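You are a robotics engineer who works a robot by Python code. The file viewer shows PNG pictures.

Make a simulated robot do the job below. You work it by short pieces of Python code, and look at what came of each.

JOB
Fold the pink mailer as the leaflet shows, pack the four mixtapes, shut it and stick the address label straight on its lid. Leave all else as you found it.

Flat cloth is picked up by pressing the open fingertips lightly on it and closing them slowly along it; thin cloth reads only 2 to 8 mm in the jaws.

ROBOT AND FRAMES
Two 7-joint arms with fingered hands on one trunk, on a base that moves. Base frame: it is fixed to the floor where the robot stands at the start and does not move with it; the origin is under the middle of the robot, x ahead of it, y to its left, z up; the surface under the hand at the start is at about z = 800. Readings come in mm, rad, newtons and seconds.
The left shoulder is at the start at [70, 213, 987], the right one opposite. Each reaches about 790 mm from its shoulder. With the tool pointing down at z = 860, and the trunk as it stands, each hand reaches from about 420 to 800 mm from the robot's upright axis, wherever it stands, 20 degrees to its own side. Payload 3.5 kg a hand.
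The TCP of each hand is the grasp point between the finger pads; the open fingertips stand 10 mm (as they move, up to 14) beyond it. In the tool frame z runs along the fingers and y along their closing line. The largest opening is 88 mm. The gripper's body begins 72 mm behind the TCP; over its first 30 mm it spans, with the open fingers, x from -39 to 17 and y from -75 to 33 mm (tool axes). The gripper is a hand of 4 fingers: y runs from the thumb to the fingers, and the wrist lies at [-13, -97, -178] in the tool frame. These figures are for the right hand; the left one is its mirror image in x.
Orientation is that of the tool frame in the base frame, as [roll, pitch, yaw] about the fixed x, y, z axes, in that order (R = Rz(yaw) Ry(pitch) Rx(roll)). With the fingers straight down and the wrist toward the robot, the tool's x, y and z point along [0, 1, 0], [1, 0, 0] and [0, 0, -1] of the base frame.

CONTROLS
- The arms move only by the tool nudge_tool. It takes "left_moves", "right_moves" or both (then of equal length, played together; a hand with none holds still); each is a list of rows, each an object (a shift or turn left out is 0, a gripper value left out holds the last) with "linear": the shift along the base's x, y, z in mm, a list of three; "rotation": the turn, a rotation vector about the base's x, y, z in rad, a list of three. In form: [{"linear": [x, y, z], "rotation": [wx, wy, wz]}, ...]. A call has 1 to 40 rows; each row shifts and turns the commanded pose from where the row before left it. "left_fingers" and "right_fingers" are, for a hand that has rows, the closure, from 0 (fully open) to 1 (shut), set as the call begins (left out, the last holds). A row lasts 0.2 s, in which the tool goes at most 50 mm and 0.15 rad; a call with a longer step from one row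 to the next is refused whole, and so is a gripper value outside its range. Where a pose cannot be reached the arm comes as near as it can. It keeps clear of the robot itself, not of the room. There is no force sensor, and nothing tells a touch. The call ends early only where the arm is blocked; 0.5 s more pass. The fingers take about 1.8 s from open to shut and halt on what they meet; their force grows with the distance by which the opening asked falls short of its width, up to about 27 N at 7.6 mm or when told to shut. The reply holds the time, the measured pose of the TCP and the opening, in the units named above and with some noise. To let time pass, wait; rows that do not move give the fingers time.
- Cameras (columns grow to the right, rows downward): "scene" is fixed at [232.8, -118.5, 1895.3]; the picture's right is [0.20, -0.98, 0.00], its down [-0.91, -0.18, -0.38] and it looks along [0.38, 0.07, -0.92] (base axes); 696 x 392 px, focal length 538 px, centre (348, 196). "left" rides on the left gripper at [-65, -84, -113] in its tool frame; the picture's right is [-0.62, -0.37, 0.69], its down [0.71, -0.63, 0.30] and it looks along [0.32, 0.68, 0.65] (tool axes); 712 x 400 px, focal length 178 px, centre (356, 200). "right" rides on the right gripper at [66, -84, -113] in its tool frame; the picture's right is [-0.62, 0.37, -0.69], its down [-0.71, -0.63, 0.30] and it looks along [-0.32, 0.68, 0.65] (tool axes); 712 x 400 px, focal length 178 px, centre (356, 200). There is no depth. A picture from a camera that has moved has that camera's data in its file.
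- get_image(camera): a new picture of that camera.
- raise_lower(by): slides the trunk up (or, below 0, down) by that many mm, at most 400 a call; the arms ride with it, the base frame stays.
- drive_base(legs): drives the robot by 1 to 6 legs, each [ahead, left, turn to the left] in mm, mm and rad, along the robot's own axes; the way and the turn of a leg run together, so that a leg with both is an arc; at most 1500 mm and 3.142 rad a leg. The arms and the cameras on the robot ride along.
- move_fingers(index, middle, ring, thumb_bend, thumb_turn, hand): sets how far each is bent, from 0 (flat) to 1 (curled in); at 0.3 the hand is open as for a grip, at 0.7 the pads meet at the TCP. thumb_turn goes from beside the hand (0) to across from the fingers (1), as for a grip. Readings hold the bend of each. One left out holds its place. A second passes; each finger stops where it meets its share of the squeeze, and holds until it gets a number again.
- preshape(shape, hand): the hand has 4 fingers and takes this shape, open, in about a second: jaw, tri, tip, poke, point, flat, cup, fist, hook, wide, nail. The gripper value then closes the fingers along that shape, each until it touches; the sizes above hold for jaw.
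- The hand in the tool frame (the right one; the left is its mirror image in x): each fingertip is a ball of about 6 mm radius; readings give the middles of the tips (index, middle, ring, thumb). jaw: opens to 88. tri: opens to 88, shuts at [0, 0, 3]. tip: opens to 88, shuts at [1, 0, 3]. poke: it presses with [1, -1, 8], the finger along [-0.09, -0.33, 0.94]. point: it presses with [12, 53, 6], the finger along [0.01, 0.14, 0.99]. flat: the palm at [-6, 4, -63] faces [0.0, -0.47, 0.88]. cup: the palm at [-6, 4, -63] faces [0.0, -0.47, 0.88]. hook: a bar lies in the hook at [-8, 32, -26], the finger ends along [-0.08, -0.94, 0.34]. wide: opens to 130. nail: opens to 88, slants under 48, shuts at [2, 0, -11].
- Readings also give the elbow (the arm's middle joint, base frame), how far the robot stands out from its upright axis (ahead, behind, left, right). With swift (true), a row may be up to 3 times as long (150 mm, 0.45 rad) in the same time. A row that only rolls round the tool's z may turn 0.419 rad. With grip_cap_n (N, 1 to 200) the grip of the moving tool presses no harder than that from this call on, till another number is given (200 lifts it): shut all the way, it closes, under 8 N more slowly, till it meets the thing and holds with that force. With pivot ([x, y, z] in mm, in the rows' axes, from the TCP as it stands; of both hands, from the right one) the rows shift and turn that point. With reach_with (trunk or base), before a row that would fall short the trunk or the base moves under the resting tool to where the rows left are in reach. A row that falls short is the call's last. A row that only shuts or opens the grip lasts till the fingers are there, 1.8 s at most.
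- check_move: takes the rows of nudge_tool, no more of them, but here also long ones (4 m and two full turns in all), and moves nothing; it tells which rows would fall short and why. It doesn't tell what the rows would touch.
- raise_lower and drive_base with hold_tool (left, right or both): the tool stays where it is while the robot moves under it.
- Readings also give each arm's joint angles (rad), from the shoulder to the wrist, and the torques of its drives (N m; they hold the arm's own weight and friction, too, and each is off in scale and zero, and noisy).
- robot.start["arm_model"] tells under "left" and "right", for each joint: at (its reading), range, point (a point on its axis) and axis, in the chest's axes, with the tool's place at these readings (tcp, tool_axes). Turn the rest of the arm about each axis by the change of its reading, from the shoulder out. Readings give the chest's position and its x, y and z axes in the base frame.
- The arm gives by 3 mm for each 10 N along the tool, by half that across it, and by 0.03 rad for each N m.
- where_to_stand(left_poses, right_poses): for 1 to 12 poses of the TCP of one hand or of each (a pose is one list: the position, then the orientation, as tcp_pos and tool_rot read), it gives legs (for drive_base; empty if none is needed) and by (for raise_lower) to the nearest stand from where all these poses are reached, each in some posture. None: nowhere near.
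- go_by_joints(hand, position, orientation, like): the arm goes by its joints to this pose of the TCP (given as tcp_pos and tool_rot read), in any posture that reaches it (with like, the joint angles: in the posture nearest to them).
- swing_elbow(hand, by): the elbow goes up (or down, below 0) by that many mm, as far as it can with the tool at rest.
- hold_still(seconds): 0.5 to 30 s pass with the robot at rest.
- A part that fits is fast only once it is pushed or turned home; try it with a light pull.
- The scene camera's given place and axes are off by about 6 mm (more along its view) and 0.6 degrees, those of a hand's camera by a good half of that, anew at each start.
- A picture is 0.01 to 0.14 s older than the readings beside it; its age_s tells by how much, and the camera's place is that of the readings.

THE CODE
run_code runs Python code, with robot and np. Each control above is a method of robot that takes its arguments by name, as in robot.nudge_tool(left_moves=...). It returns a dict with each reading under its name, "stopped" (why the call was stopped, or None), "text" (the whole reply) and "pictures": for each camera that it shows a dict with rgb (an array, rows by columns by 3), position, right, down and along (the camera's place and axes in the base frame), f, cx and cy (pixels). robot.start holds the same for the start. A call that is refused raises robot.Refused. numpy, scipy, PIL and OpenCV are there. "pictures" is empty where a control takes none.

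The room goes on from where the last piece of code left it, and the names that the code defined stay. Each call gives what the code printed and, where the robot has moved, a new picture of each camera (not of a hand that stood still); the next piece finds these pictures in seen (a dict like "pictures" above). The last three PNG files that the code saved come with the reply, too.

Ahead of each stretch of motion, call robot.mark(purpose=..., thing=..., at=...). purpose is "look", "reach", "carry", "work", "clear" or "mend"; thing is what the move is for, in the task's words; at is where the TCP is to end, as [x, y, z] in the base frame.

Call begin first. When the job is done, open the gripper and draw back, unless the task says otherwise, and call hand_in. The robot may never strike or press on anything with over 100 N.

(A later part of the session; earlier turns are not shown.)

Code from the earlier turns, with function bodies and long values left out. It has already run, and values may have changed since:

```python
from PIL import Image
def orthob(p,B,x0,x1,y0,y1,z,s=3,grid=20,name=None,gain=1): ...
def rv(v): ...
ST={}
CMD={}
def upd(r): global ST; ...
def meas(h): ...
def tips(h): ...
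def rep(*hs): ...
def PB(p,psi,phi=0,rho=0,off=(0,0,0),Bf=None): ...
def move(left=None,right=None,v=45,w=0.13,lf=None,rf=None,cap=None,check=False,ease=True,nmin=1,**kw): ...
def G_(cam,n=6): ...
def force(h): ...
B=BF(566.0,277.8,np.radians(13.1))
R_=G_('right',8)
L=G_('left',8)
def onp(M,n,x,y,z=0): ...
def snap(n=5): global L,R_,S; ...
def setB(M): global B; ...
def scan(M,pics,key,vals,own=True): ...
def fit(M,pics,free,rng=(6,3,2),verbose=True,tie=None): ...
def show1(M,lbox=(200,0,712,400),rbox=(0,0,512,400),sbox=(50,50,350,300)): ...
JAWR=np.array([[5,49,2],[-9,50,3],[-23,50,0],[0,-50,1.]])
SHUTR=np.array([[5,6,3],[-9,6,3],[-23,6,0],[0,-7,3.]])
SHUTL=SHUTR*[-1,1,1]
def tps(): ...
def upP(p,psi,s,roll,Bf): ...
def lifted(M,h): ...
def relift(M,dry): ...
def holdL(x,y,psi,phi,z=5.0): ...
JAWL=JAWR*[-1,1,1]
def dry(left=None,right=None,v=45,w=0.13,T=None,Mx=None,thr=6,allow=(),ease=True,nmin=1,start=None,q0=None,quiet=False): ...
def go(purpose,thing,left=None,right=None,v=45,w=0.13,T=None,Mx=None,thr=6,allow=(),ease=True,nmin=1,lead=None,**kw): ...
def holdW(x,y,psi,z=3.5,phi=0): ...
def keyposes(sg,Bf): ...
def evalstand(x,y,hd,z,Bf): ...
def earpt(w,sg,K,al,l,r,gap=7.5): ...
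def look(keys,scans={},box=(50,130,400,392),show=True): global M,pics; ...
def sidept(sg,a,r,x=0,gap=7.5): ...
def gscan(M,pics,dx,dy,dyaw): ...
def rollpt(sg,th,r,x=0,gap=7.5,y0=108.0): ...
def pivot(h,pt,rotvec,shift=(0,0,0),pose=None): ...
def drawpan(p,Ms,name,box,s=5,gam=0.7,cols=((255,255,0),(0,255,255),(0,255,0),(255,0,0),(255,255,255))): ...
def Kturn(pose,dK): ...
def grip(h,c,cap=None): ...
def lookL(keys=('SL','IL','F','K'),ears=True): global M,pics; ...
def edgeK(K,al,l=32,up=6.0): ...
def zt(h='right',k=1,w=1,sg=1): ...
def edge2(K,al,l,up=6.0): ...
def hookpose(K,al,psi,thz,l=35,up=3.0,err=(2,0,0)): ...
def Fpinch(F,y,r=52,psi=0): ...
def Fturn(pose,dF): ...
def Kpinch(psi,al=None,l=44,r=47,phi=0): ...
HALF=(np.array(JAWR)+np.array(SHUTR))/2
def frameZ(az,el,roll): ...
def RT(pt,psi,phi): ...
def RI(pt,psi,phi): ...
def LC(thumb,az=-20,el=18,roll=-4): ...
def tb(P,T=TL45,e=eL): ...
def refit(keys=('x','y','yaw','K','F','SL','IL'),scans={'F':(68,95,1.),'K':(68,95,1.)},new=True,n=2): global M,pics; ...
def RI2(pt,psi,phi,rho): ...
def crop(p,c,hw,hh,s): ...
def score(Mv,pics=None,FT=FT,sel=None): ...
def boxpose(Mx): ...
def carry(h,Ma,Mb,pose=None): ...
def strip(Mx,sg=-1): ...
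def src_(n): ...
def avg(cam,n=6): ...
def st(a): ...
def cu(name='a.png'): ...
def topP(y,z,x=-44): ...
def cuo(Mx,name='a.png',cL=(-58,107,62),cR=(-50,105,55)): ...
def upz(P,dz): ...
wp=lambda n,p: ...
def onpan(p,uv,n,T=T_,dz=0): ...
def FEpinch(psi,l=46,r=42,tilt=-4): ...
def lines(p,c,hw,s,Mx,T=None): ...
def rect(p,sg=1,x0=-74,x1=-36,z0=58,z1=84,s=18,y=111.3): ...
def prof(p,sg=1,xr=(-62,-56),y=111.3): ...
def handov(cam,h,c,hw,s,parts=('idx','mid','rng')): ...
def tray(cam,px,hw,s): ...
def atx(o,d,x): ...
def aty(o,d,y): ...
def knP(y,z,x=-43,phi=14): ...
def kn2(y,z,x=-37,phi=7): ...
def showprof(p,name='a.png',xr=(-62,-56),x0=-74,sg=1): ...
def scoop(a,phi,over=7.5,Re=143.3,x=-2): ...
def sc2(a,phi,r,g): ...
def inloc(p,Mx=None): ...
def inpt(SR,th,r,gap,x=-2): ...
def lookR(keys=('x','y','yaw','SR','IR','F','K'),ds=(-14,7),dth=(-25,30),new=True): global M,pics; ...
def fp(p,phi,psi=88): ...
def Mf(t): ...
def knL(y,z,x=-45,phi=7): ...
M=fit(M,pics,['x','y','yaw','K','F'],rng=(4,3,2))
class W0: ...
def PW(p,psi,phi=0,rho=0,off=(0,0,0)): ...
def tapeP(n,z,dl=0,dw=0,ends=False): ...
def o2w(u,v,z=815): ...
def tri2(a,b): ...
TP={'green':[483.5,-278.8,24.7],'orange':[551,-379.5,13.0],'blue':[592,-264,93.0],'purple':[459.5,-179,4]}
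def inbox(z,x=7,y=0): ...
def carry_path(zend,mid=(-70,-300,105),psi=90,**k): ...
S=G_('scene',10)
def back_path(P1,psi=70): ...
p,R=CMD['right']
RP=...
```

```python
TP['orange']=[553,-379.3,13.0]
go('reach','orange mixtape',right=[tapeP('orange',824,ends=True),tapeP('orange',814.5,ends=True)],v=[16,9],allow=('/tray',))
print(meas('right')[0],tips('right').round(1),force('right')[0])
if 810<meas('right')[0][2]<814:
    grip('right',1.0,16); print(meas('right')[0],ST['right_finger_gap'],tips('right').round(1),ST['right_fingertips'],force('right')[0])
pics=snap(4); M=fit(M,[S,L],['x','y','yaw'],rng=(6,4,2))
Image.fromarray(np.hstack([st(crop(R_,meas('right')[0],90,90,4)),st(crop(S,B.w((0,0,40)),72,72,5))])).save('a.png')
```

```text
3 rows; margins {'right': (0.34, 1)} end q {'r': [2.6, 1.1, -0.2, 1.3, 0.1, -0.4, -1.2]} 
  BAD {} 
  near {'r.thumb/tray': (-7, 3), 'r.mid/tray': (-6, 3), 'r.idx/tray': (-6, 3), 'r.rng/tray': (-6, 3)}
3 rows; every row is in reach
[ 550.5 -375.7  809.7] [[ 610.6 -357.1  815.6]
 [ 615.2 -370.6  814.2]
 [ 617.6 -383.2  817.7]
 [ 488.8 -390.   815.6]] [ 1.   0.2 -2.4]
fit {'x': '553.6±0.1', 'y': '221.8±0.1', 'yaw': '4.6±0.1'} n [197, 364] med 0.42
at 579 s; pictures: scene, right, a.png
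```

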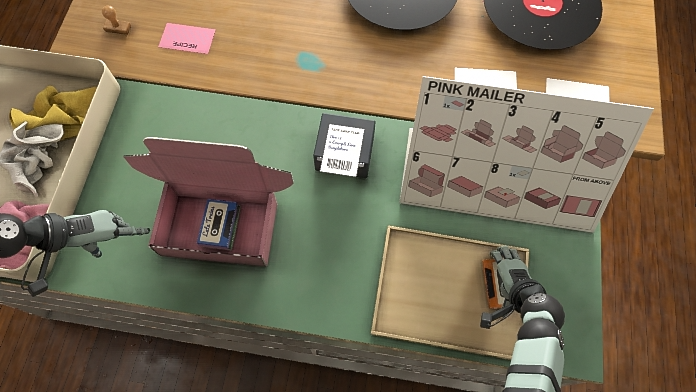

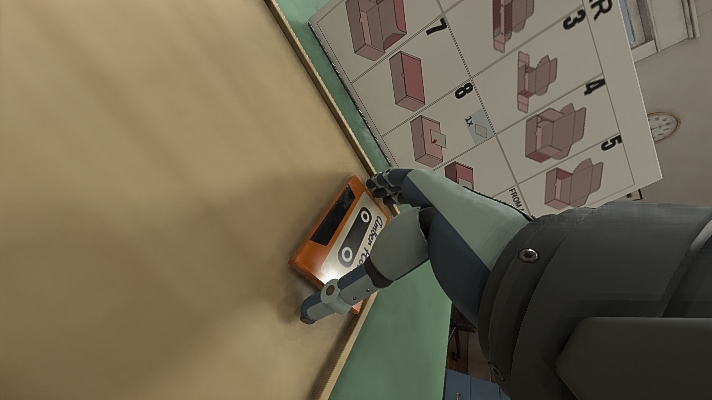

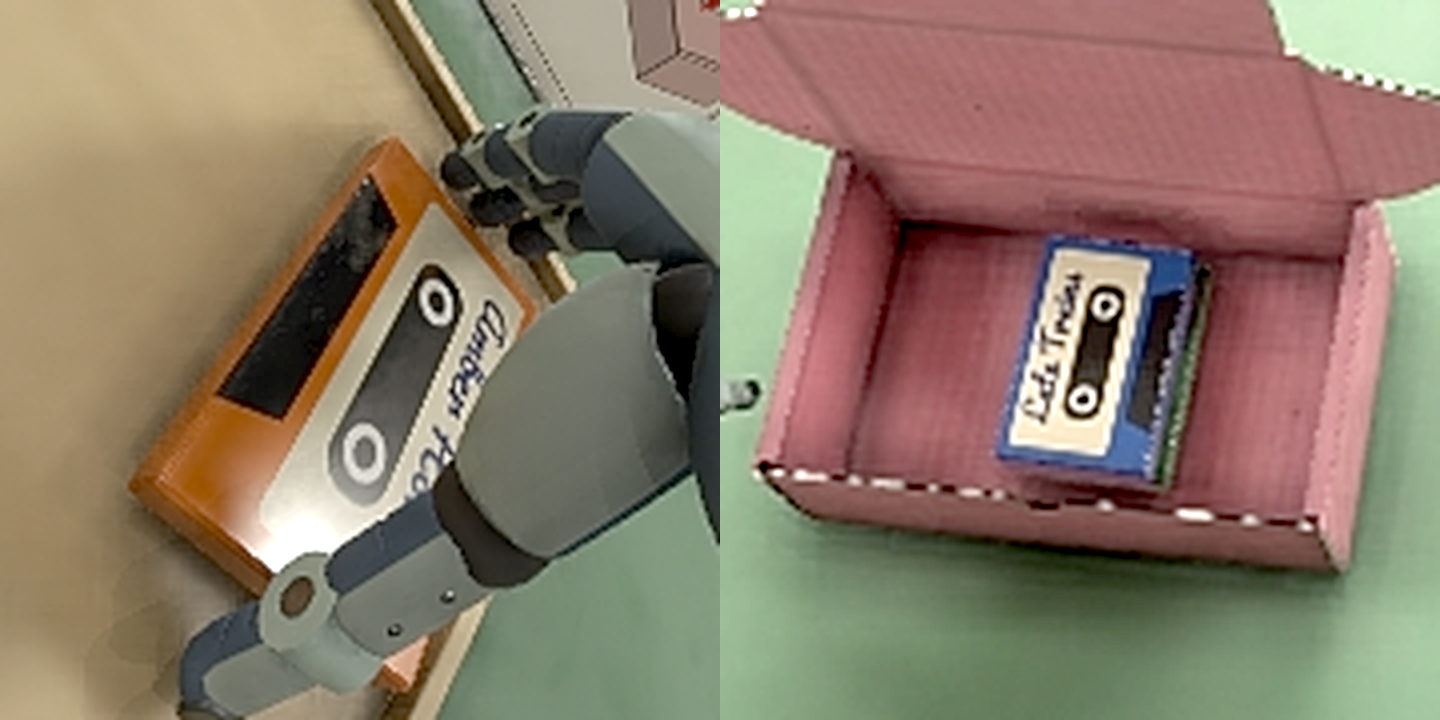

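```python
setB(M)
grip('right',1.0,16); print(meas('right')[0],ST['right_finger_gap'],tips('right').round(1),ST['right_fingertips'],force('right')[0])
zg=meas('right')[0][2]-806
if 90<ST['right_finger_gap']<103:
    p,R=CMD['right']; ze=38.5+zg+4.5
    RP=[(p+np.array([-2,2,32]),R),PB((-45,-380,100),40,off=(-5,0,0)),PB((-16,-150,108),80,off=(-5,0,0)),inbox(98,3,-14),inbox(66,8,-2),inbox(ze,8,-2)]
    go('carry','orange mixtape',right=RP,v=[25,48,48,42,30,14],w=0.14,allow=('/tray',))
    rep('right'); print(force('right')[0])
pics=snap(); Image.fromarray(np.hstack([st(crop(L,B.w((0,0,30)),60,60,6)),st(crop(R_,B.w((0,0,30)),90,90,4))])).save('a.png')
```

```text
[ 552.6 -374.7  814.5] 99.7 [[ 604.3 -358.2  815.6]
 [ 609.8 -372.1  812.4]
 [ 606.7 -385.3  815.4]
 [ 493.4 -387.3  818.8]] [[4.3, 54.1, -0.7], [-10.5, 56.3, 2.5], [-22.7, 50.3, -0.5], [1.2, -60.5, -4.8]] [3.5 0.4 2.5]
22 rows; margins {'right': (0.21, 6)} end q {'r': [1.9, 0.0, 0.5, 1.0, -0.2, -0.9, -1.2]} 
  BAD {} 
  near {'r.mid/tray': (-5, 1), 'r.idx/tray': (-2, 1), 'r.rng/tray': (-2, 1), 'r.thumb/tray': (1, 1)}
22 rows; every row is in reach
right tcp [ 1.7 -1.3 46.4] err [-1.3  0.7 -5.1] rot [-0.007 -0.001  0.   ] gap 0.0 bend [0.71, 0.71, 0.71, 0.7, 1.0]
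   tips [[-2.7, -1.9, 43.1], [10.8, -0.5, 42.9], [24.6, 1.0, 46.5], [2.9, -4.4, 44.5]] 
   tool [[4.4, -0.6, 3.3], [-9.1, 0.8, 3.5], [-22.9, 2.3, -0.1], [-1.2, -3.1, 1.9]] 
   q [1.948, 0.054, 0.583, 1.012, -0.091, -0.827, -1.257] tq [17.09, 1.02, 3.22, -4.31, -0.74, 0.05, -0.04]
[ 0.2  0.3 -1.4]
at 586 s; pictures: scene, right, a.png
```

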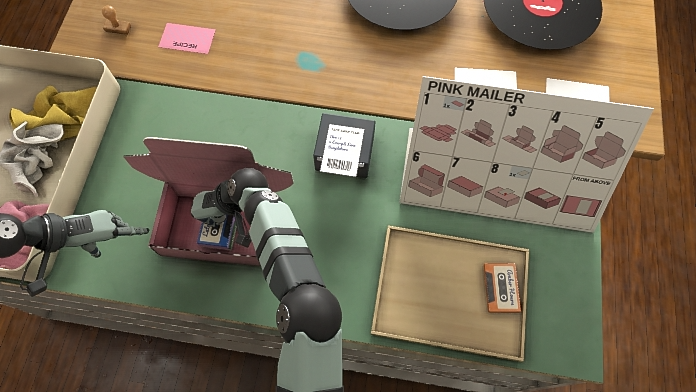

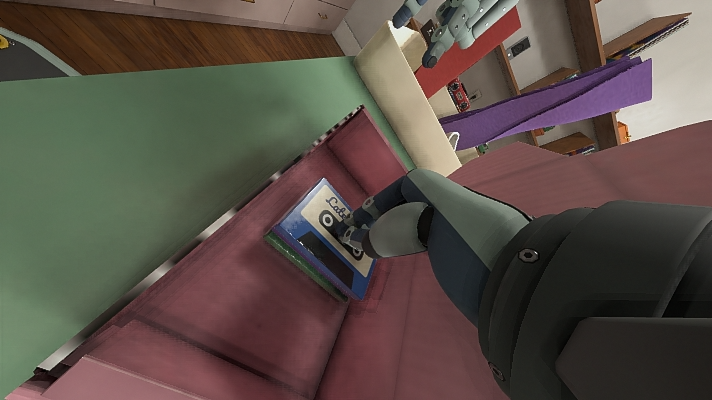

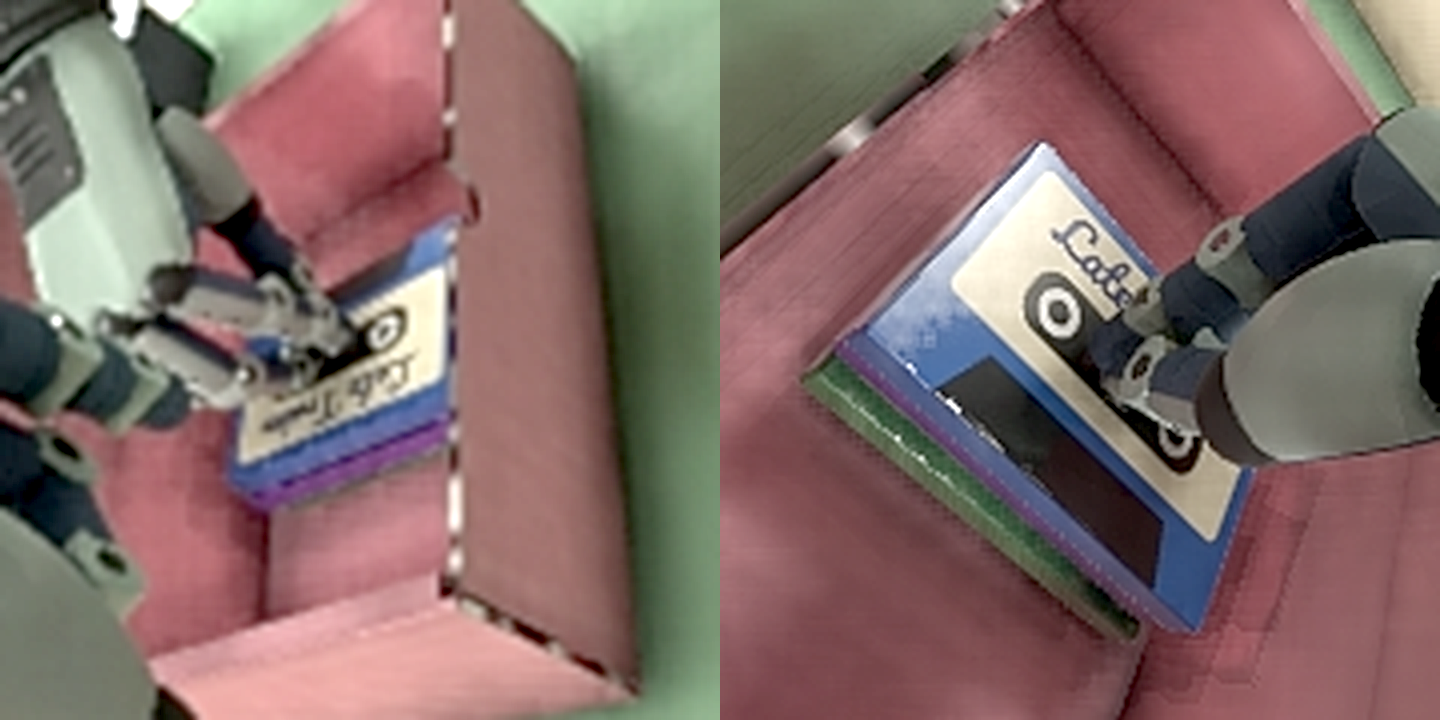

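```python
S=G_('scene',10)
orthob(S,W0,470,660,-450,-290,817.8,s=4,grid=10,name='a.png')
for psi in (-82,98):
    P=PW((548,-385,822),psi,off=(-5,0,0))
    RP=[inbox(70,3),PB((-6,-20,100),84),PB((-24,-150,112),55 if psi<0 else 90),PB((-45,-400,100),-25 if psi<0 else 90),upz(P,40),P]
    print(psi); dry(right=RP,v=48,w=0.145,T={'right':JAWR},allow=('/tray',)); move(right=RP,v=48,w=0.145,check=True)
```

```text
-82
26 rows; margins {'right': (0.31, 19)} end q {'r': [2.2, 0.7, 0.1, 1.2, 1.0, -0.2, 0.4]} 
  BAD {} 
  near {'r.thumb/tray': (-7, 26), 'r.idx/tray': (-6, 26), 'r.mid/tray': (-6, 26), 'r.rng/tray': (-5, 26)}
26 rows; every row is in reach
98
19 rows; margins {'right': (-43.28, 19)} end q {'r': [1.7, 1.0, 0.4, 0.4, -0.1, -1.7, -2.3]} 
  BAD {} 
  near {'r.thumb/tray': (-7, 19), 'r.idx/tray': (-6, 19), 'r.rng/tray': (-6, 19), 'r.mid/tray': (-6, 19)}
19 rows; right hand would fall short: row 16, 17, 18 (row 16: the arm is stretched; short by 26.0 mm and 0.0 rad; no clear posture reaches the last pose from here; it does with the base 71.0 mm ahead and -71.0 to the left; it does with the tool turned by [-0.314, -0.419, 0.0] rad about the base axes; with reach_with the robot looks for a place from which the rows are in reach)
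right fingertips at the last pose, as now bent (base frame): [[538.0, -388.0, 815.0], [551.0, -385.0, 815.0], [565.0, -381.0, 818.0], [545.0, -390.0, 816.0]]
at 590 s; pictures: scene, a.png
```

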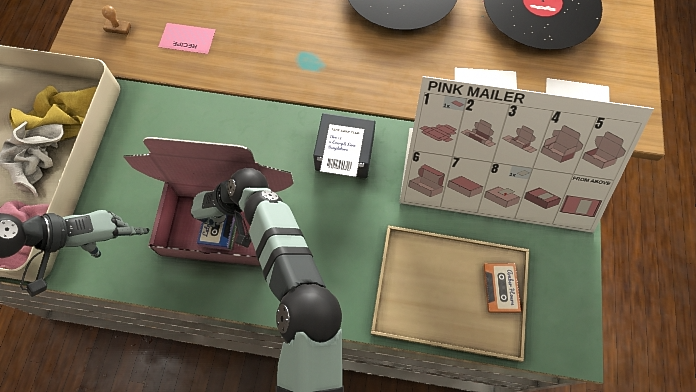

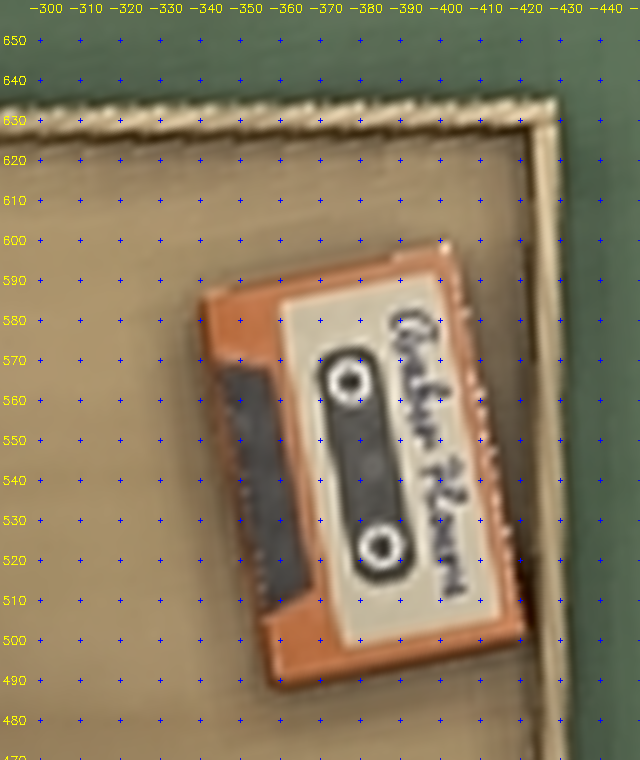

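```python
TP['orange']=[544.6,-381.6,190.9]
RP=[inbox(72,3),PB((-8,-22,102),78),PB((-24,-150,112),45),PB((-45,-400,100),-28),tapeP('orange',862,dw=-7),tapeP('orange',840,dw=-7)]
go('mend','orange mixtape',right=RP,v=[35,45,48,48,48,20],w=0.145,T={'right':JAWR},allow=('/tray',),rf=0.42,cap=20)
print(meas('right')[0],CMD['right'][0],ST['right_finger_gap'],tips('right').round(1),ST['right_fingertips'])
pics=snap(8)
orthob(R_,W0,470,660,-450,-290,817.8,s=4,grid=10,name='a.png')
```

```text
26 rows; margins {'right': (0.32, 20)} end q {'r': [2.3, 0.7, 0.1, 1.3, 1.0, -0.2, 0.4]} 
  BAD {} 
  near {'r.mid/tray': (8, 26), 'r.thumb/tray': (9, 26), 'r.idx/tray': (9, 26), 'r.rng/tray': (11, 26)}
26 rows; every row is in reach
[ 547.7 -374.3  835.1] [ 548.18612546 -373.7808118   840.        ] 76.6 [[ 560.6 -416.8  832.6]
 [ 546.1 -419.1  830.4]
 [ 534.  -422.   833.6]
 [ 538.9 -331.4  832.8]] [[4.6, 44.2, 2.5], [-10.1, 43.7, 4.7], [-22.5, 44.2, 1.5], [-0.5, -43.8, 2.3]]
at 598 s; pictures: scene, right, a.png
```

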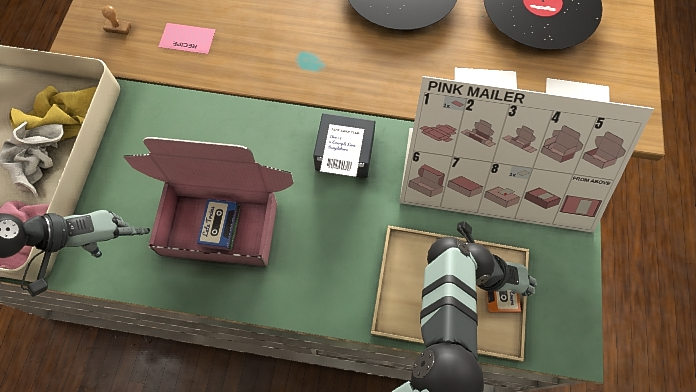

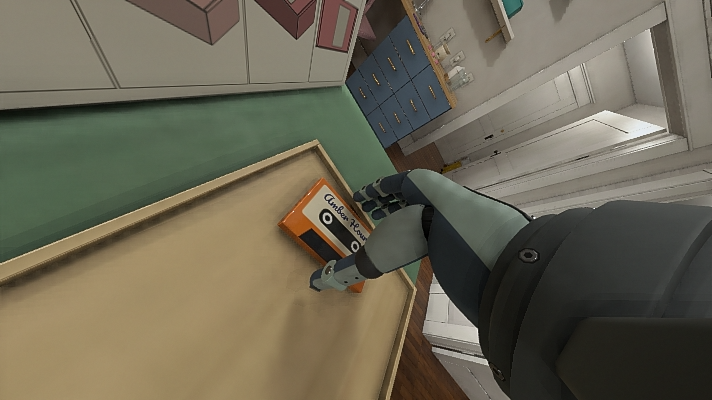

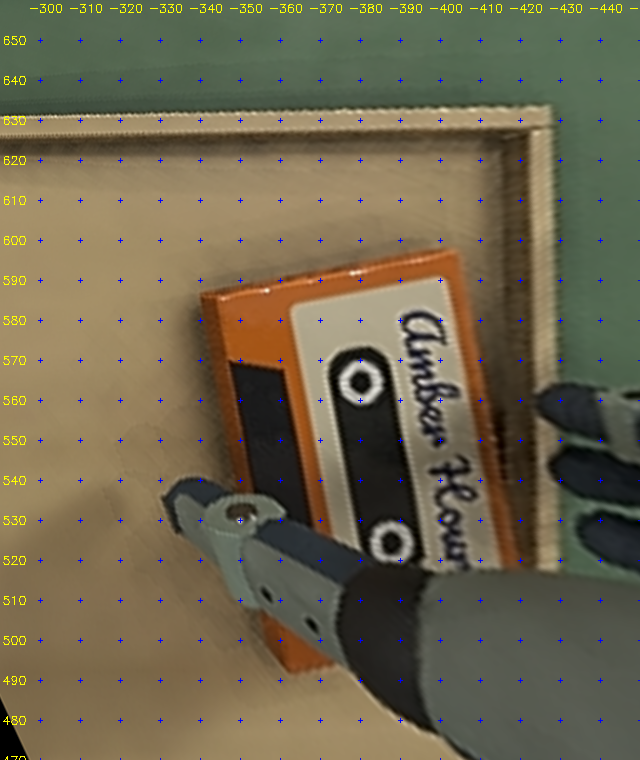

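```python
go('mend','orange mixtape',right=[tapeP('orange',829,dw=-7.5),tapeP('orange',827.5,dw=-13),tapeP('orange',823.5,dw=-16),tapeP('orange',820.3,dw=-16.5)],v=7,allow=('/tray',))
print(meas('right')[0],tips('right').round(1),force('right')[0])
assert 813.5<meas('right')[0][2]<817.8
grip('right',1.0,16); print(meas('right')[0],ST['right_finger_gap'],tips('right').round(1))
assert 57<ST['right_finger_gap']<65 and tips('right')[3,2]<815.5
zg=meas('right')[0][2]-806; p,R=CMD['right']
def inb0(z,x=3,y=-2): return PB((x,y,z),0,off=(-5,0,0))
RP1=[(p+np.array([-2,4,32]),R),PB((-45,-500,80),-68,off=(-5,0,0))]
go('carry','orange mixtape',right=RP1,v=[25,45],w=0.14,allow=('/tray',))
print(ST['right_finger_gap'])
assert ST['right_finger_gap']>52
RP=[PB((-24,-200,108),-15,off=(-5,0,0)),inb0(100,-4,-20),inb0(70),inb0(38.5+zg+4)]
print(dry(right=RP,v=[48,42,30,14],w=0.14,allow=('/tray',))[0])
```

```text
4 rows; margins {'right': (0.46, 1)} end q {'r': [2.2, 0.6, 0.0, 1.4, 0.9, -0.2, 0.5]} 
  BAD {} 
  near {'r.thumb/tray': (-7, 3), 'r.mid/tray': (-6, 3), 'r.idx/tray': (-6, 3), 'r.rng/tray': (-6, 3)}
4 rows; every row is in reach
[ 547.  -364.7  815.7] [[ 559.9 -407.2  813.2]
 [ 545.2 -409.8  812.7]
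 [ 533.3 -412.4  814.2]
 [ 538.2 -321.8  813.4]] [ 0.8 -1.4 -2.3]
[ 546.9 -364.9  815.9] 59.5 [[ 559.1 -398.6  812.6]
 [ 543.4 -401.6  811.8]
 [ 531.1 -403.9  815.7]
 [ 540.5 -329.6  812.2]]
4 rows; margins {'right': (0.44, 1)} end q {'r': [2.4, 0.5, 0.1, 1.6, 0.9, -0.2, 0.5]} 
  BAD {} 
  near {'r.thumb/tray': (3, 1), 'r.mid/tray': (3, 1), 'r.idx/tray': (4, 1), 'r.rng/tray': (7, 1)}
4 rows; every row is in reach
57.8
15 rows; margins {'right': (0.25, 13)} end q {'r': [2.1, -0.1, 0.9, 1.3, 0.9, -0.0, -0.0]} 
  BAD {} 
  near {'l.idx/r.cam': (7, 14)}
True
at 602 s; pictures: scene, right
```

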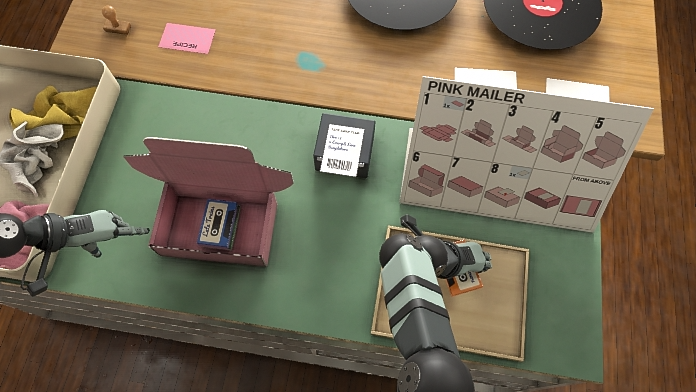

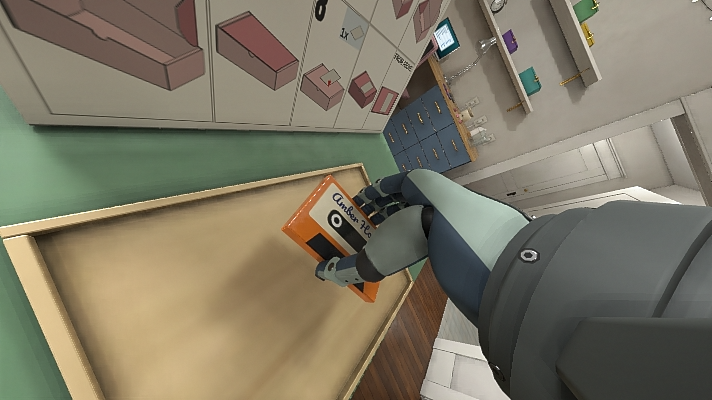

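```python
XC,ZC=68.5,204.0
def tuckP(t,phi,y=20,r=46,psi=0,rho=0,n=0,off=(0,0,2)):
    a=np.radians(t); return PB((XC-r*np.sin(a)+n*np.cos(a),y,ZC+r*np.cos(a)+n*np.sin(a)),psi,phi,rho,off=off)
def dustP(sg,t,sw,z=148,r=42,n=0,rho=60,off=(0,0,2)):
    a=np.radians(t); return PB((XC-r*np.sin(a)+n*np.cos(a),sg*(101+r*np.cos(a)+n*np.sin(a)),z),sg*sw,0,-sg*rho,off=off)
for rho in (0,-20):
    LP=[PB((20,110,300),-20,0,rho),tuckP(0,0,r=75,rho=rho),tuckP(0,0,rho=rho)]+[tuckP(t,ph,rho=rho) for t,ph in ((30,22),(60,45),(90,62))]
    print('left tuck',rho); dry(left=LP,T={'left':HALF*[-1,1,1] if np.ndim(HALF)==2 else JAWL},start={'right':dustP(-1,0,0,r=110)})
for rho in (60,45):
    for sg,h in ((1,'left'),(-1,'right')):
        P=[dustP(sg,0,0,r=110,z=190,rho=rho),dustP(sg,0,0,rho=rho)]+[dustP(sg,t,sw,rho=rho) for t,sw in ((30,22),(60,42),(85,58))]
        print(h,rho); dry(**{h:P},T={h:SHUTR if sg<0 else SHUTL})
print(HALF)
```

```text
left tuck 0
20 rows; margins {'left': (0.17, 10)} end q {'l': [2.2, 0.2, 0.8, 1.9, 0.7, 1.4, -0.2]} 
  BAD {} 
  near {'l.mid/tuck': (-6, 14), 'l.idx/tuck': (-4, 14), 'l.rng/tuck': (-4, 14)}
left tuck -20
20 rows; margins {'left': (0.44, 10)} end q {'l': [2.0, 0.5, 0.7, 1.9, -0.8, 0.9, -1.4]} 
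  BAD {} 
  near {'l.rng/tuck': (-7, 14), 'l.mid/tuck': (-7, 14), 'l.idx/tuck': (-5, 14)}
left 60
23 rows; margins {'left': (0.45, 23)} end q {'l': [1.9, 0.6, 1.3, 1.9, 1.0, 0.9, 0.8]} 
  BAD {} 
  near {'l.mid/dL': (-7, 16), 'l.rng/dL': (-6, 15), 'l.idx/dL': (-6, 16), 'l.thumb/dL': (-1, 14)}
right 60
24 rows; margins {'right': (0.13, 24)} end q {'r': [2.1, 0.2, 1.0, 1.8, 1.3, 0.7, 1.6]} 
  BAD {} 
  near {'r.idx/dR': (-7, 16), 'r.rng/dR': (-7, 16), 'r.mid/dR': (-7, 16), 'r.thumb/dR': (0, 15)}
left 45
22 rows; margins {'left': (0.34, 22)} end q {'l': [2.1, 0.4, 1.1, 1.7, 1.1, 0.5, 0.9]} 
  BAD {} 
  near {'l.rng/dL': (-7, 14), 'l.mid/dL': (-7, 15), 'l.idx/dL': (-7, 16), 'l.thumb/dL': (-1, 13)}
right 45
23 rows; margins {'right': (0.24, 23)} end q {'r': [2.3, 0.1, 0.9, 1.7, 1.2, 0.3, 1.4]} 
  BAD {} 
  near {'r.idx/dR': (-8, 16), 'r.mid/dR': (-7, 15), 'r.rng/dR': (-6, 15), 'r.thumb/dR': (0, 14)}
[[  5.   27.5   2.5]
 [ -9.   28.    3. ]
 [-23.   28.    0. ]
 [  0.  -28.5   2. ]]
at 602 s; pictures: none, as the robot has not moved
```

```python
RHO=-14
robot.mark(purpose='reach',thing='tuck flap of the lid',at=[float(a) for a in tuckP(0,0,r=85,rho=RHO)[0].round(1)])
upd(robot.preshape(shape='jaw',hand='left'))
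RP=[PB((-24,-200,108),-15,off=(-5,0,0)),inb0(100,-4,-20),inb0(70),inb0(38.5+zg+4)]
LP=[PB((-25,105,270),-24,5,-8),PB((35,55,308),-6,0,RHO),tuckP(0,0,y=24,r=98,rho=RHO),tuckP(0,0,y=15,r=84,rho=RHO)]
go('carry','orange mixtape',left=LP,right=RP,v=[48,42,30,14],w=0.14,allow=('/tray',),lf=0.6,T={'left':JAWL})
rep(); print(force('right')[0])
pics=snap(); Image.fromarray(np.hstack([st(crop(L,B.w((68,0,240)),90,90,4)),st(crop(R_,B.w((0,0,40)),90,90,4))])).save('a.png')
```

```text
16 rows; margins {'left': (0.29, 15), 'right': (0.25, 14)} end q {'l': [2.3, -0.1, 0.7, 0.6, 0.7, -0.8, -0.4], 'r': [2.1, -0.1, 0.9, 1.3, 0.9, -0.0, -0.0]} 
  BAD {} 
  near {}
16 rows; every row is in reach
left tcp [ 67.9  16.1 288.4] err [-0.6  0.6 -1.5] rot [ 0.001 -0.003  0.003] gap 34.9 bend [0.54, 0.54, 0.54, 0.54, 1.0]
   tips [[92.2, 11.0, 286.4], [90.5, 24.3, 282.9], [91.5, 38.5, 282.6], [43.5, 15.3, 286.1]] 
   tool [[-4.5, 24.3, 3.3], [9.3, 22.6, 3.4], [23.1, 23.7, 0.3], [-0.2, -24.4, 2.3]] 
   q [2.309, -0.07, 0.688, 0.75, 0.63, -0.792, -0.29] tq [13.97, 3.14, 0.96, -3.9, -0.48, 0.53, 0.03]
right tcp [ 1.7  1.8 48.7] err [-1.3 -1.2 -3.7] rot [ 0.002  0.007 -0.003] gap 57.5 bend [0.45, 0.44, 0.44, 0.44, 0.99]
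   tips [[36.3, 6.8, 46.1], [36.6, -8.6, 45.2], [36.5, -21.0, 48.3], [-34.9, 2.2, 45.5]] 
   tool [[5.1, 34.6, 2.4], [-10.3, 34.9, 3.2], [-22.7, 34.9, 0.1], [0.2, -36.6, 3.4]] 
   q [2.159, -0.206, 0.695, 1.349, 0.77, -0.119, 0.143] tq [15.12, 3.72, 2.15, -4.58, 0.11, 0.43, -0.02]
[ 1.4  0.4 -2.2]
at 608 s; pictures: scene, right, left, a.png
```

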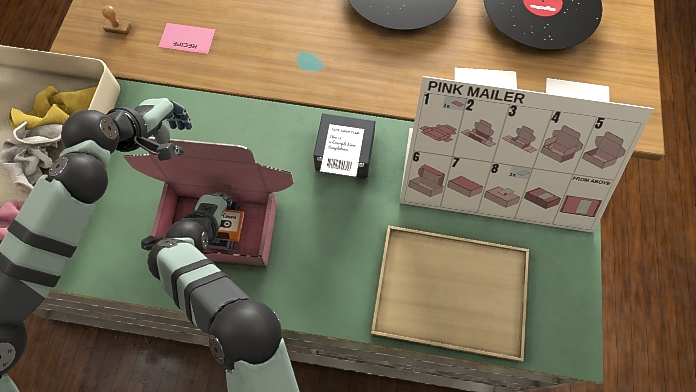

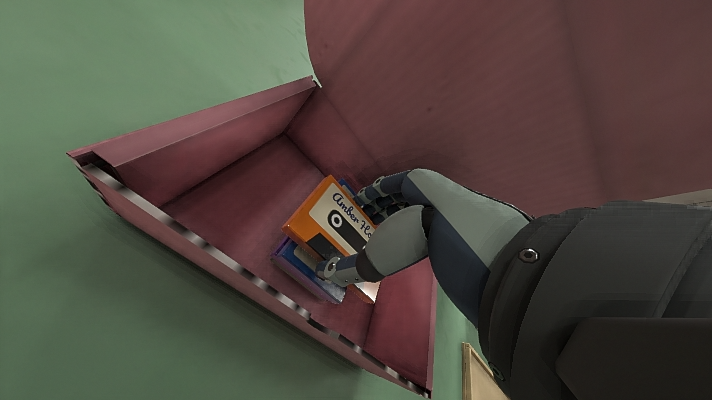

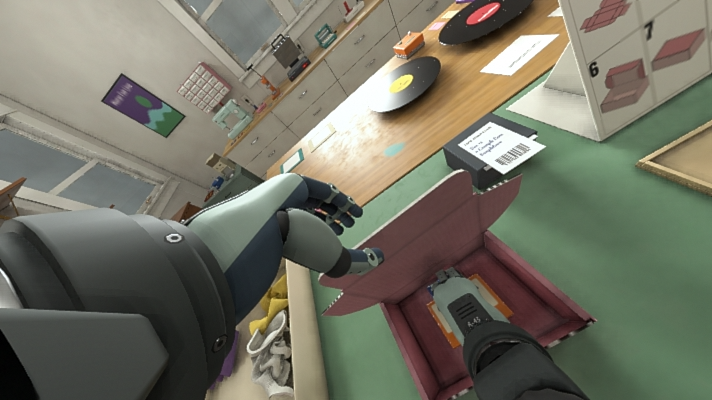

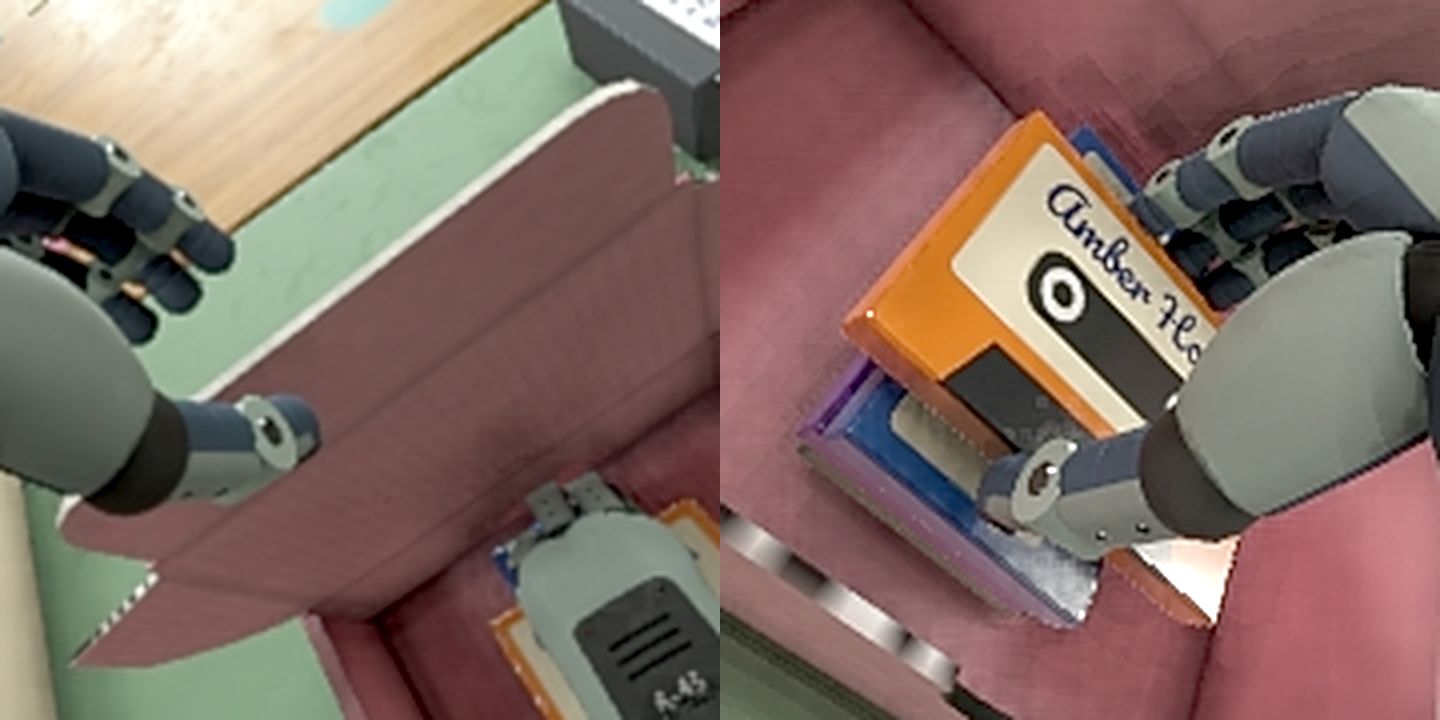

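```python
M=fit(M,pics,['x','y','yaw','K','lid'],rng=(5,3,2)); setB(M); print(B.l(onp(M,'lid',271,0)),B.l(onp(M,'tuck',332,0)))
robot.mark(purpose='clear',thing='orange mixtape',at=[float(a) for a in CMD['right'][0].round(1)])
upd(robot.preshape(shape='jaw',hand='right')); print(ST['right_finger_gap'])
RP=[PB((-2,0,74),0),PB((-8,-25,106),0,0,8),PB((0,-150,150),0,0,38),PB((40,-198,166),0,0,55),dustP(-1,0,0,r=88,z=168)]
LP=[tuckP(0,0,y=15,r=r,rho=RHO) for r in (83,80,68,56,47)]
go('reach','tuck flap of the lid',left=LP,right=RP,lead='left',v=[25,35,45,40,25],w=0.14,rf=0.6,cap=25,T={'right':HALF})
rep()
pics=snap(); M=fit(M,pics,['x','y','yaw','lid'],rng=(5,3,2)); setB(M); show1(M,sbox=(100,80,400,330))
```

```text
fit {'x': '555.9±0.1', 'y': '223.1±0.1', 'yaw': '5.0±0.0', 'K': '89.2±0.2', 'lid': '0.9±0.3'} n [202, 241, 239] med 0.58
[6.93765871e+01 1.07307070e-14 2.04492686e+02] [6.93223704e+01 2.24837830e-15 2.65492662e+02]
82.0
11 rows; margins {'left': (0.31, 1), 'right': (0.21, 1)} end q {'l': [2.3, -0.0, 0.7, 0.8, 0.6, -0.7, -0.3], 'r': [1.9, 0.9, 1.0, 1.4, 0.1, -0.3, -0.2]} 
  BAD {} 
  near {}
11 rows; every row is in reach
left tcp [ 67.8  17.2 251.9] err [-0.7  1.7 -1. ] rot [ 0.002 -0.003  0.006] gap 34.9 bend [0.54, 0.54, 0.54, 0.54, 1.0]
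   tips [[92.2, 12.2, 249.9], [90.4, 25.6, 246.4], [91.4, 39.7, 246.2], [43.4, 16.3, 249.6]] 
   tool [[-4.5, 24.3, 3.3], [9.3, 22.6, 3.4], [23.1, 23.7, 0.3], [-0.2, -24.4, 2.3]] 
   q [2.285, -0.014, 0.726, 0.878, 0.616, -0.658, -0.274] tq [13.37, 1.7, 1.25, -3.99, -0.55, 0.46, 0.02]
right tcp [  66.5 -188.6  166.9] err [-2.   2.1 -2.1] rot [-0.004  0.001  0.002] gap 34.3 bend [0.54, 0.54, 0.54, 0.55, 1.0]
   tips [[89.7, -182.9, 168.7], [89.3, -190.8, 157.2], [90.6, -200.3, 147.1], [42.5, -185.8, 165.4]] 
   tool [[4.4, 23.2, 4.0], [-9.5, 22.8, 3.0], [-23.0, 24.1, -0.2], [0.1, -24.0, 3.3]] 
   q [2.084, 0.841, 0.761, 1.456, -0.047, -0.333, -0.065] tq [14.42, -2.89, 6.06, -2.44, -1.23, 0.15, -0.06]
fit {'x': '556.7±0.1', 'y': '223.5±0.1', 'yaw': '5.0±0.0', 'lid': '0.3±0.1'} n [210, 205, 278] med 0.55
at 612 s; pictures: scene, right, left, s.png, h.png
```

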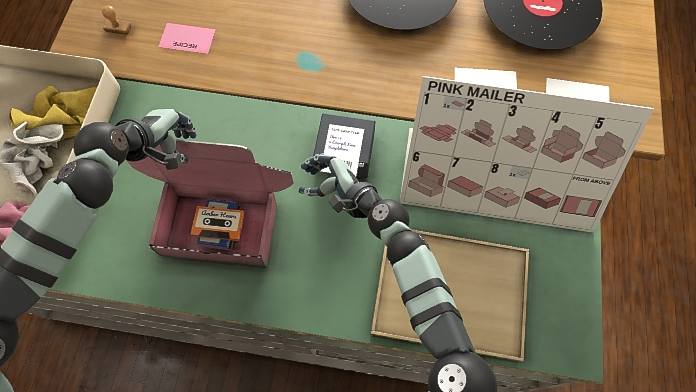

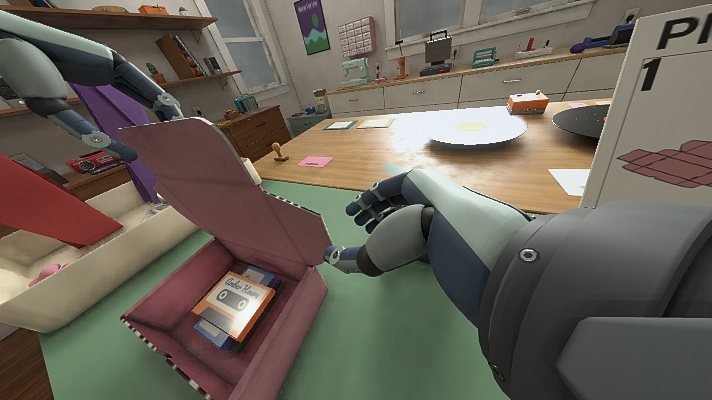

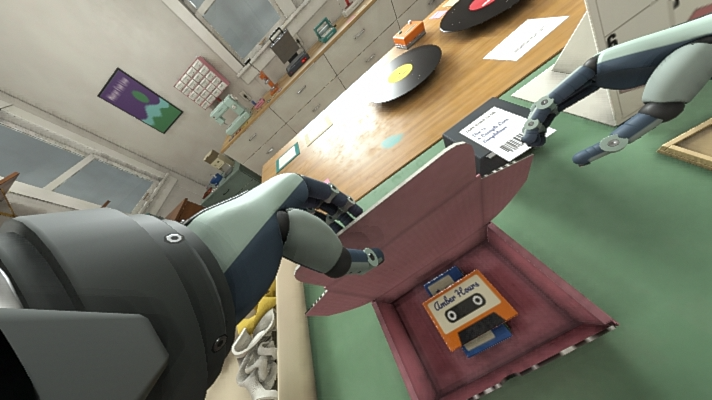

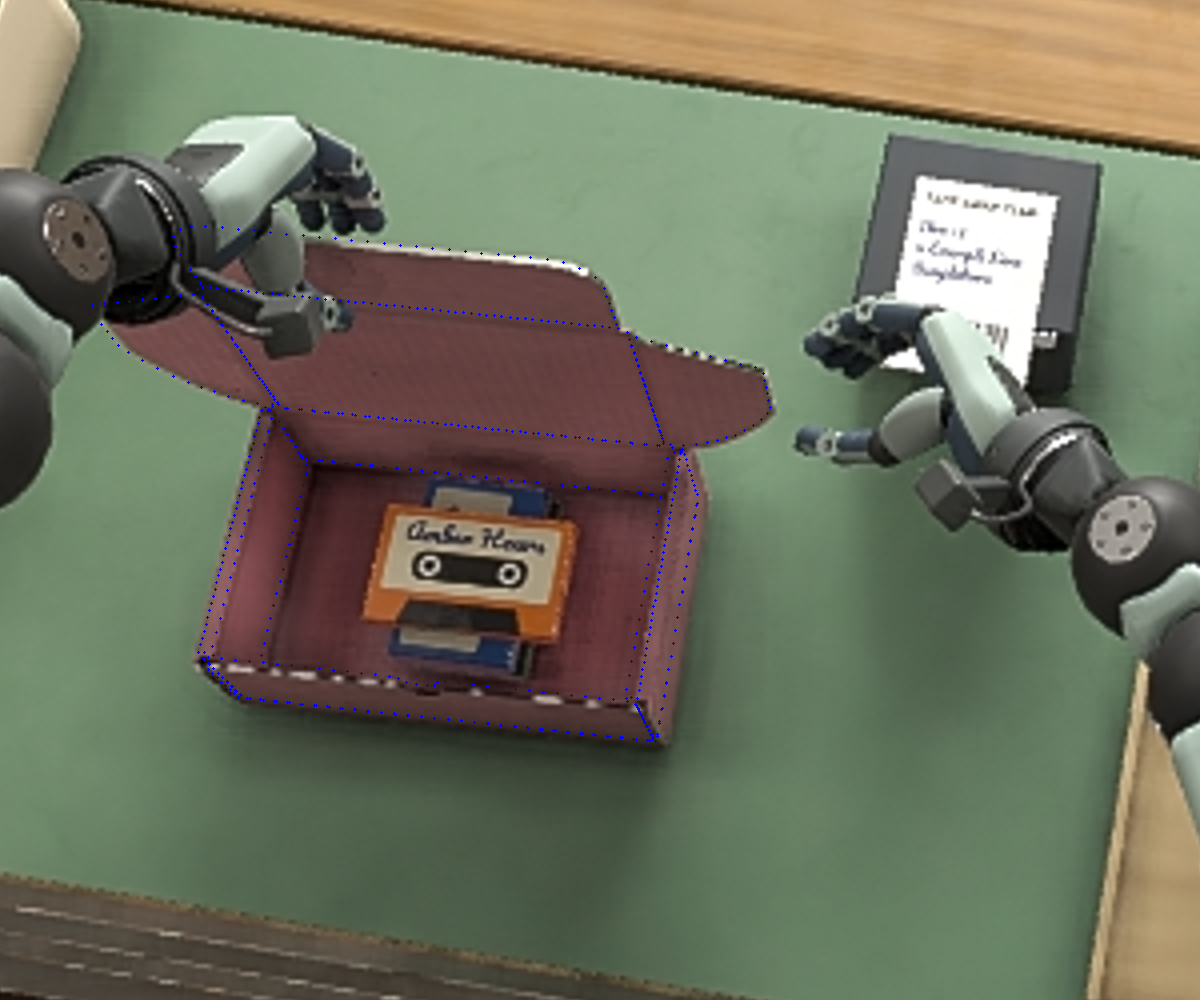

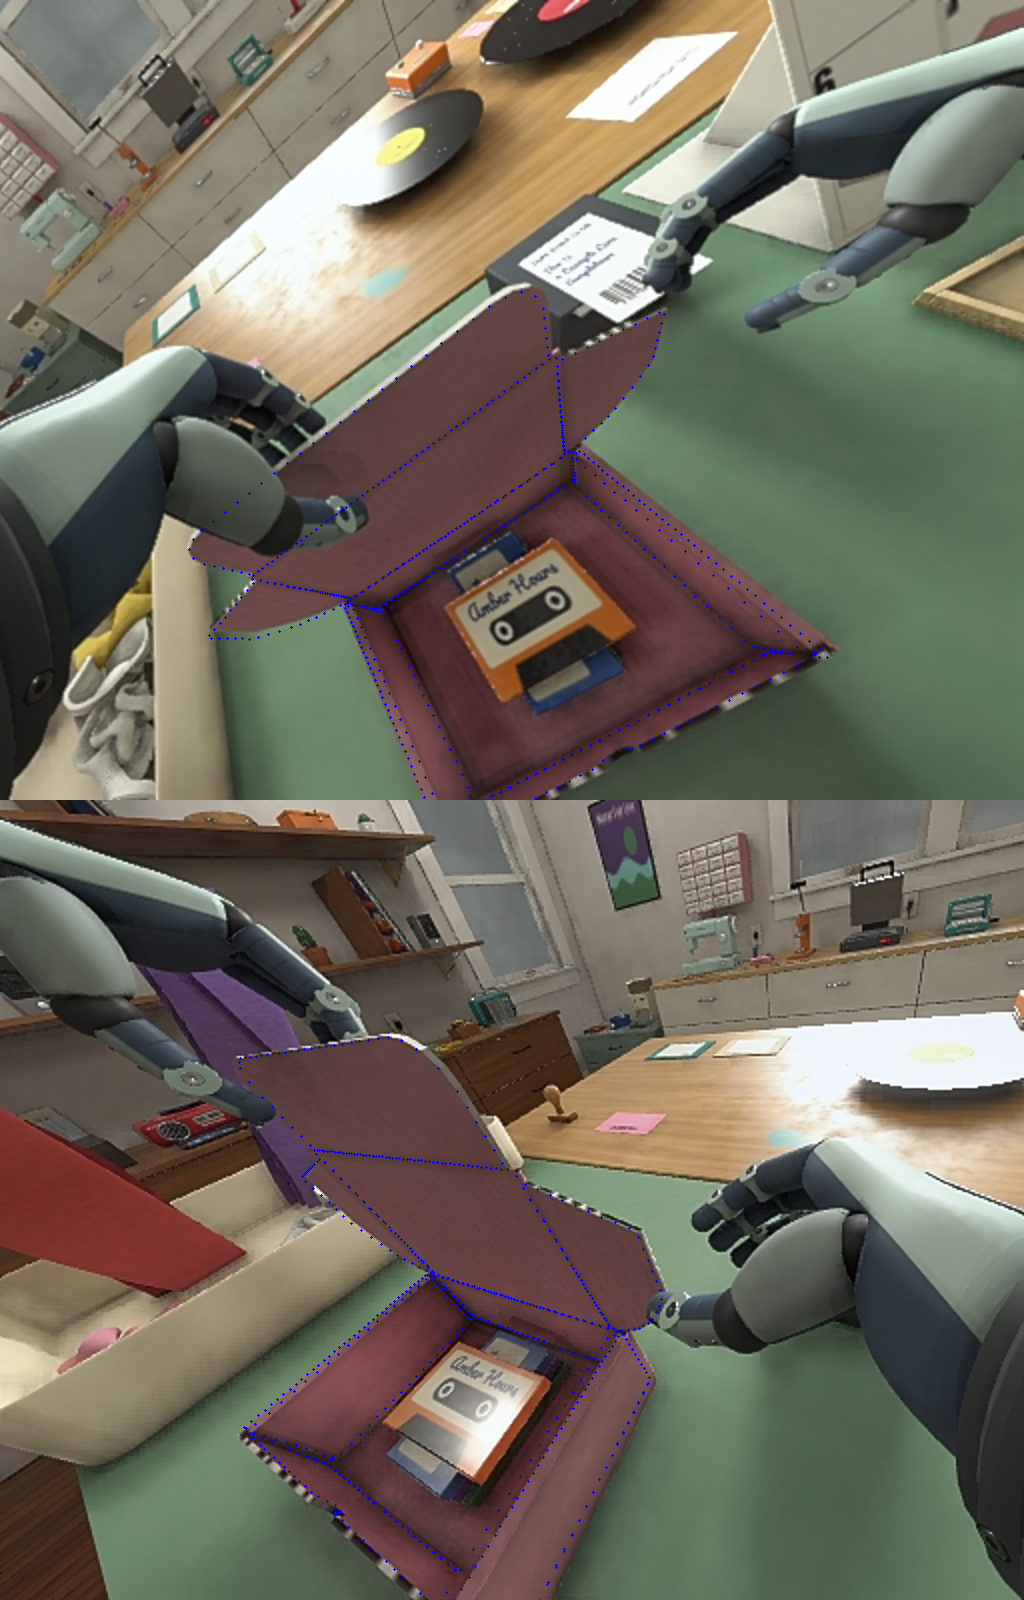

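```python
robot.mark(purpose='work',thing='tuck flap of the lid',at=[float(a) for a in tuckP(50,32,y=15,rho=RHO)[0].round(1)])
grip('left',1.0,27); print(ST['left_finger_gap'],B.l(tips('left')).round(1))
go('work','tuck flap of the lid',left=[tuckP(t,ph,y=15,r=45,rho=RHO) for t,ph in ((15,10),(32,21),(50,32))],v=12,w=0.1)
rep('left'); print(force('left')[0])
def fitlid(keys=('x','y','yaw','lid','tuck'),scans={'lid':(-20,25,1.),'tuck':(0,100,2.)}):
    global M,pics
    pics=snap()
    for i in range(2):
        for k,v in scans.items(): M=scan(M,pics,k,np.arange(*v),own=True)
        M=fit(M,pics,list(keys),rng=(6,3,2),verbose=i==1)
M['tuck']=45; fitlid(); show1(M,sbox=(100,80,400,330))
```

```text
0.0 [[ 72.6  11.3 249.6]
 [ 70.7  26.7 246.4]
 [ 68.1  39.1 245.7]
 [ 62.1  15.6 249.8]]
7 rows; margins {'left': (0.43, 1)} end q {'l': [2.3, 0.4, 1.0, 1.7, 0.5, 0.4, -0.3]} 
  BAD {} 
  near {'l.mid/tuck': (-7, 1), 'l.rng/tuck': (-7, 2), 'l.idx/tuck': (-6, 1)}
7 rows; every row is in reach
left tcp [ 29.6  13.5 247.1] err [-3.4 -2.  12.5] rot [-0.007 -0.022  0.002] gap 0.0 bend [0.69, 0.71, 0.72, 0.7, 1.0]
   tips [[36.9, 7.3, 249.3], [35.5, 20.9, 244.5], [33.4, 35.9, 242.5], [27.1, 10.7, 244.9]] 
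   tool [[-5.5, 7.3, 3.6], [8.5, 3.5, 3.4], [23.2, 0.8, 0.2], [-2.6, -3.3, 1.1]] 
   q [2.423, 0.309, 0.813, 1.749, 0.436, 0.422, -0.215] tq [3.79, -0.36, -1.21, -0.17, 1.68, -1.48, -0.17]
[ 0.3 -3.1 14.8]
fit {'x': '556.1±0.2', 'y': '213.5±0.2', 'yaw': '8.4±0.2', 'lid': '4.3±0.2', 'tuck': '14.6±0.5'} n [124, 58, 135] med 0.62
at 617 s; pictures: scene, left, s.png, h.png
```

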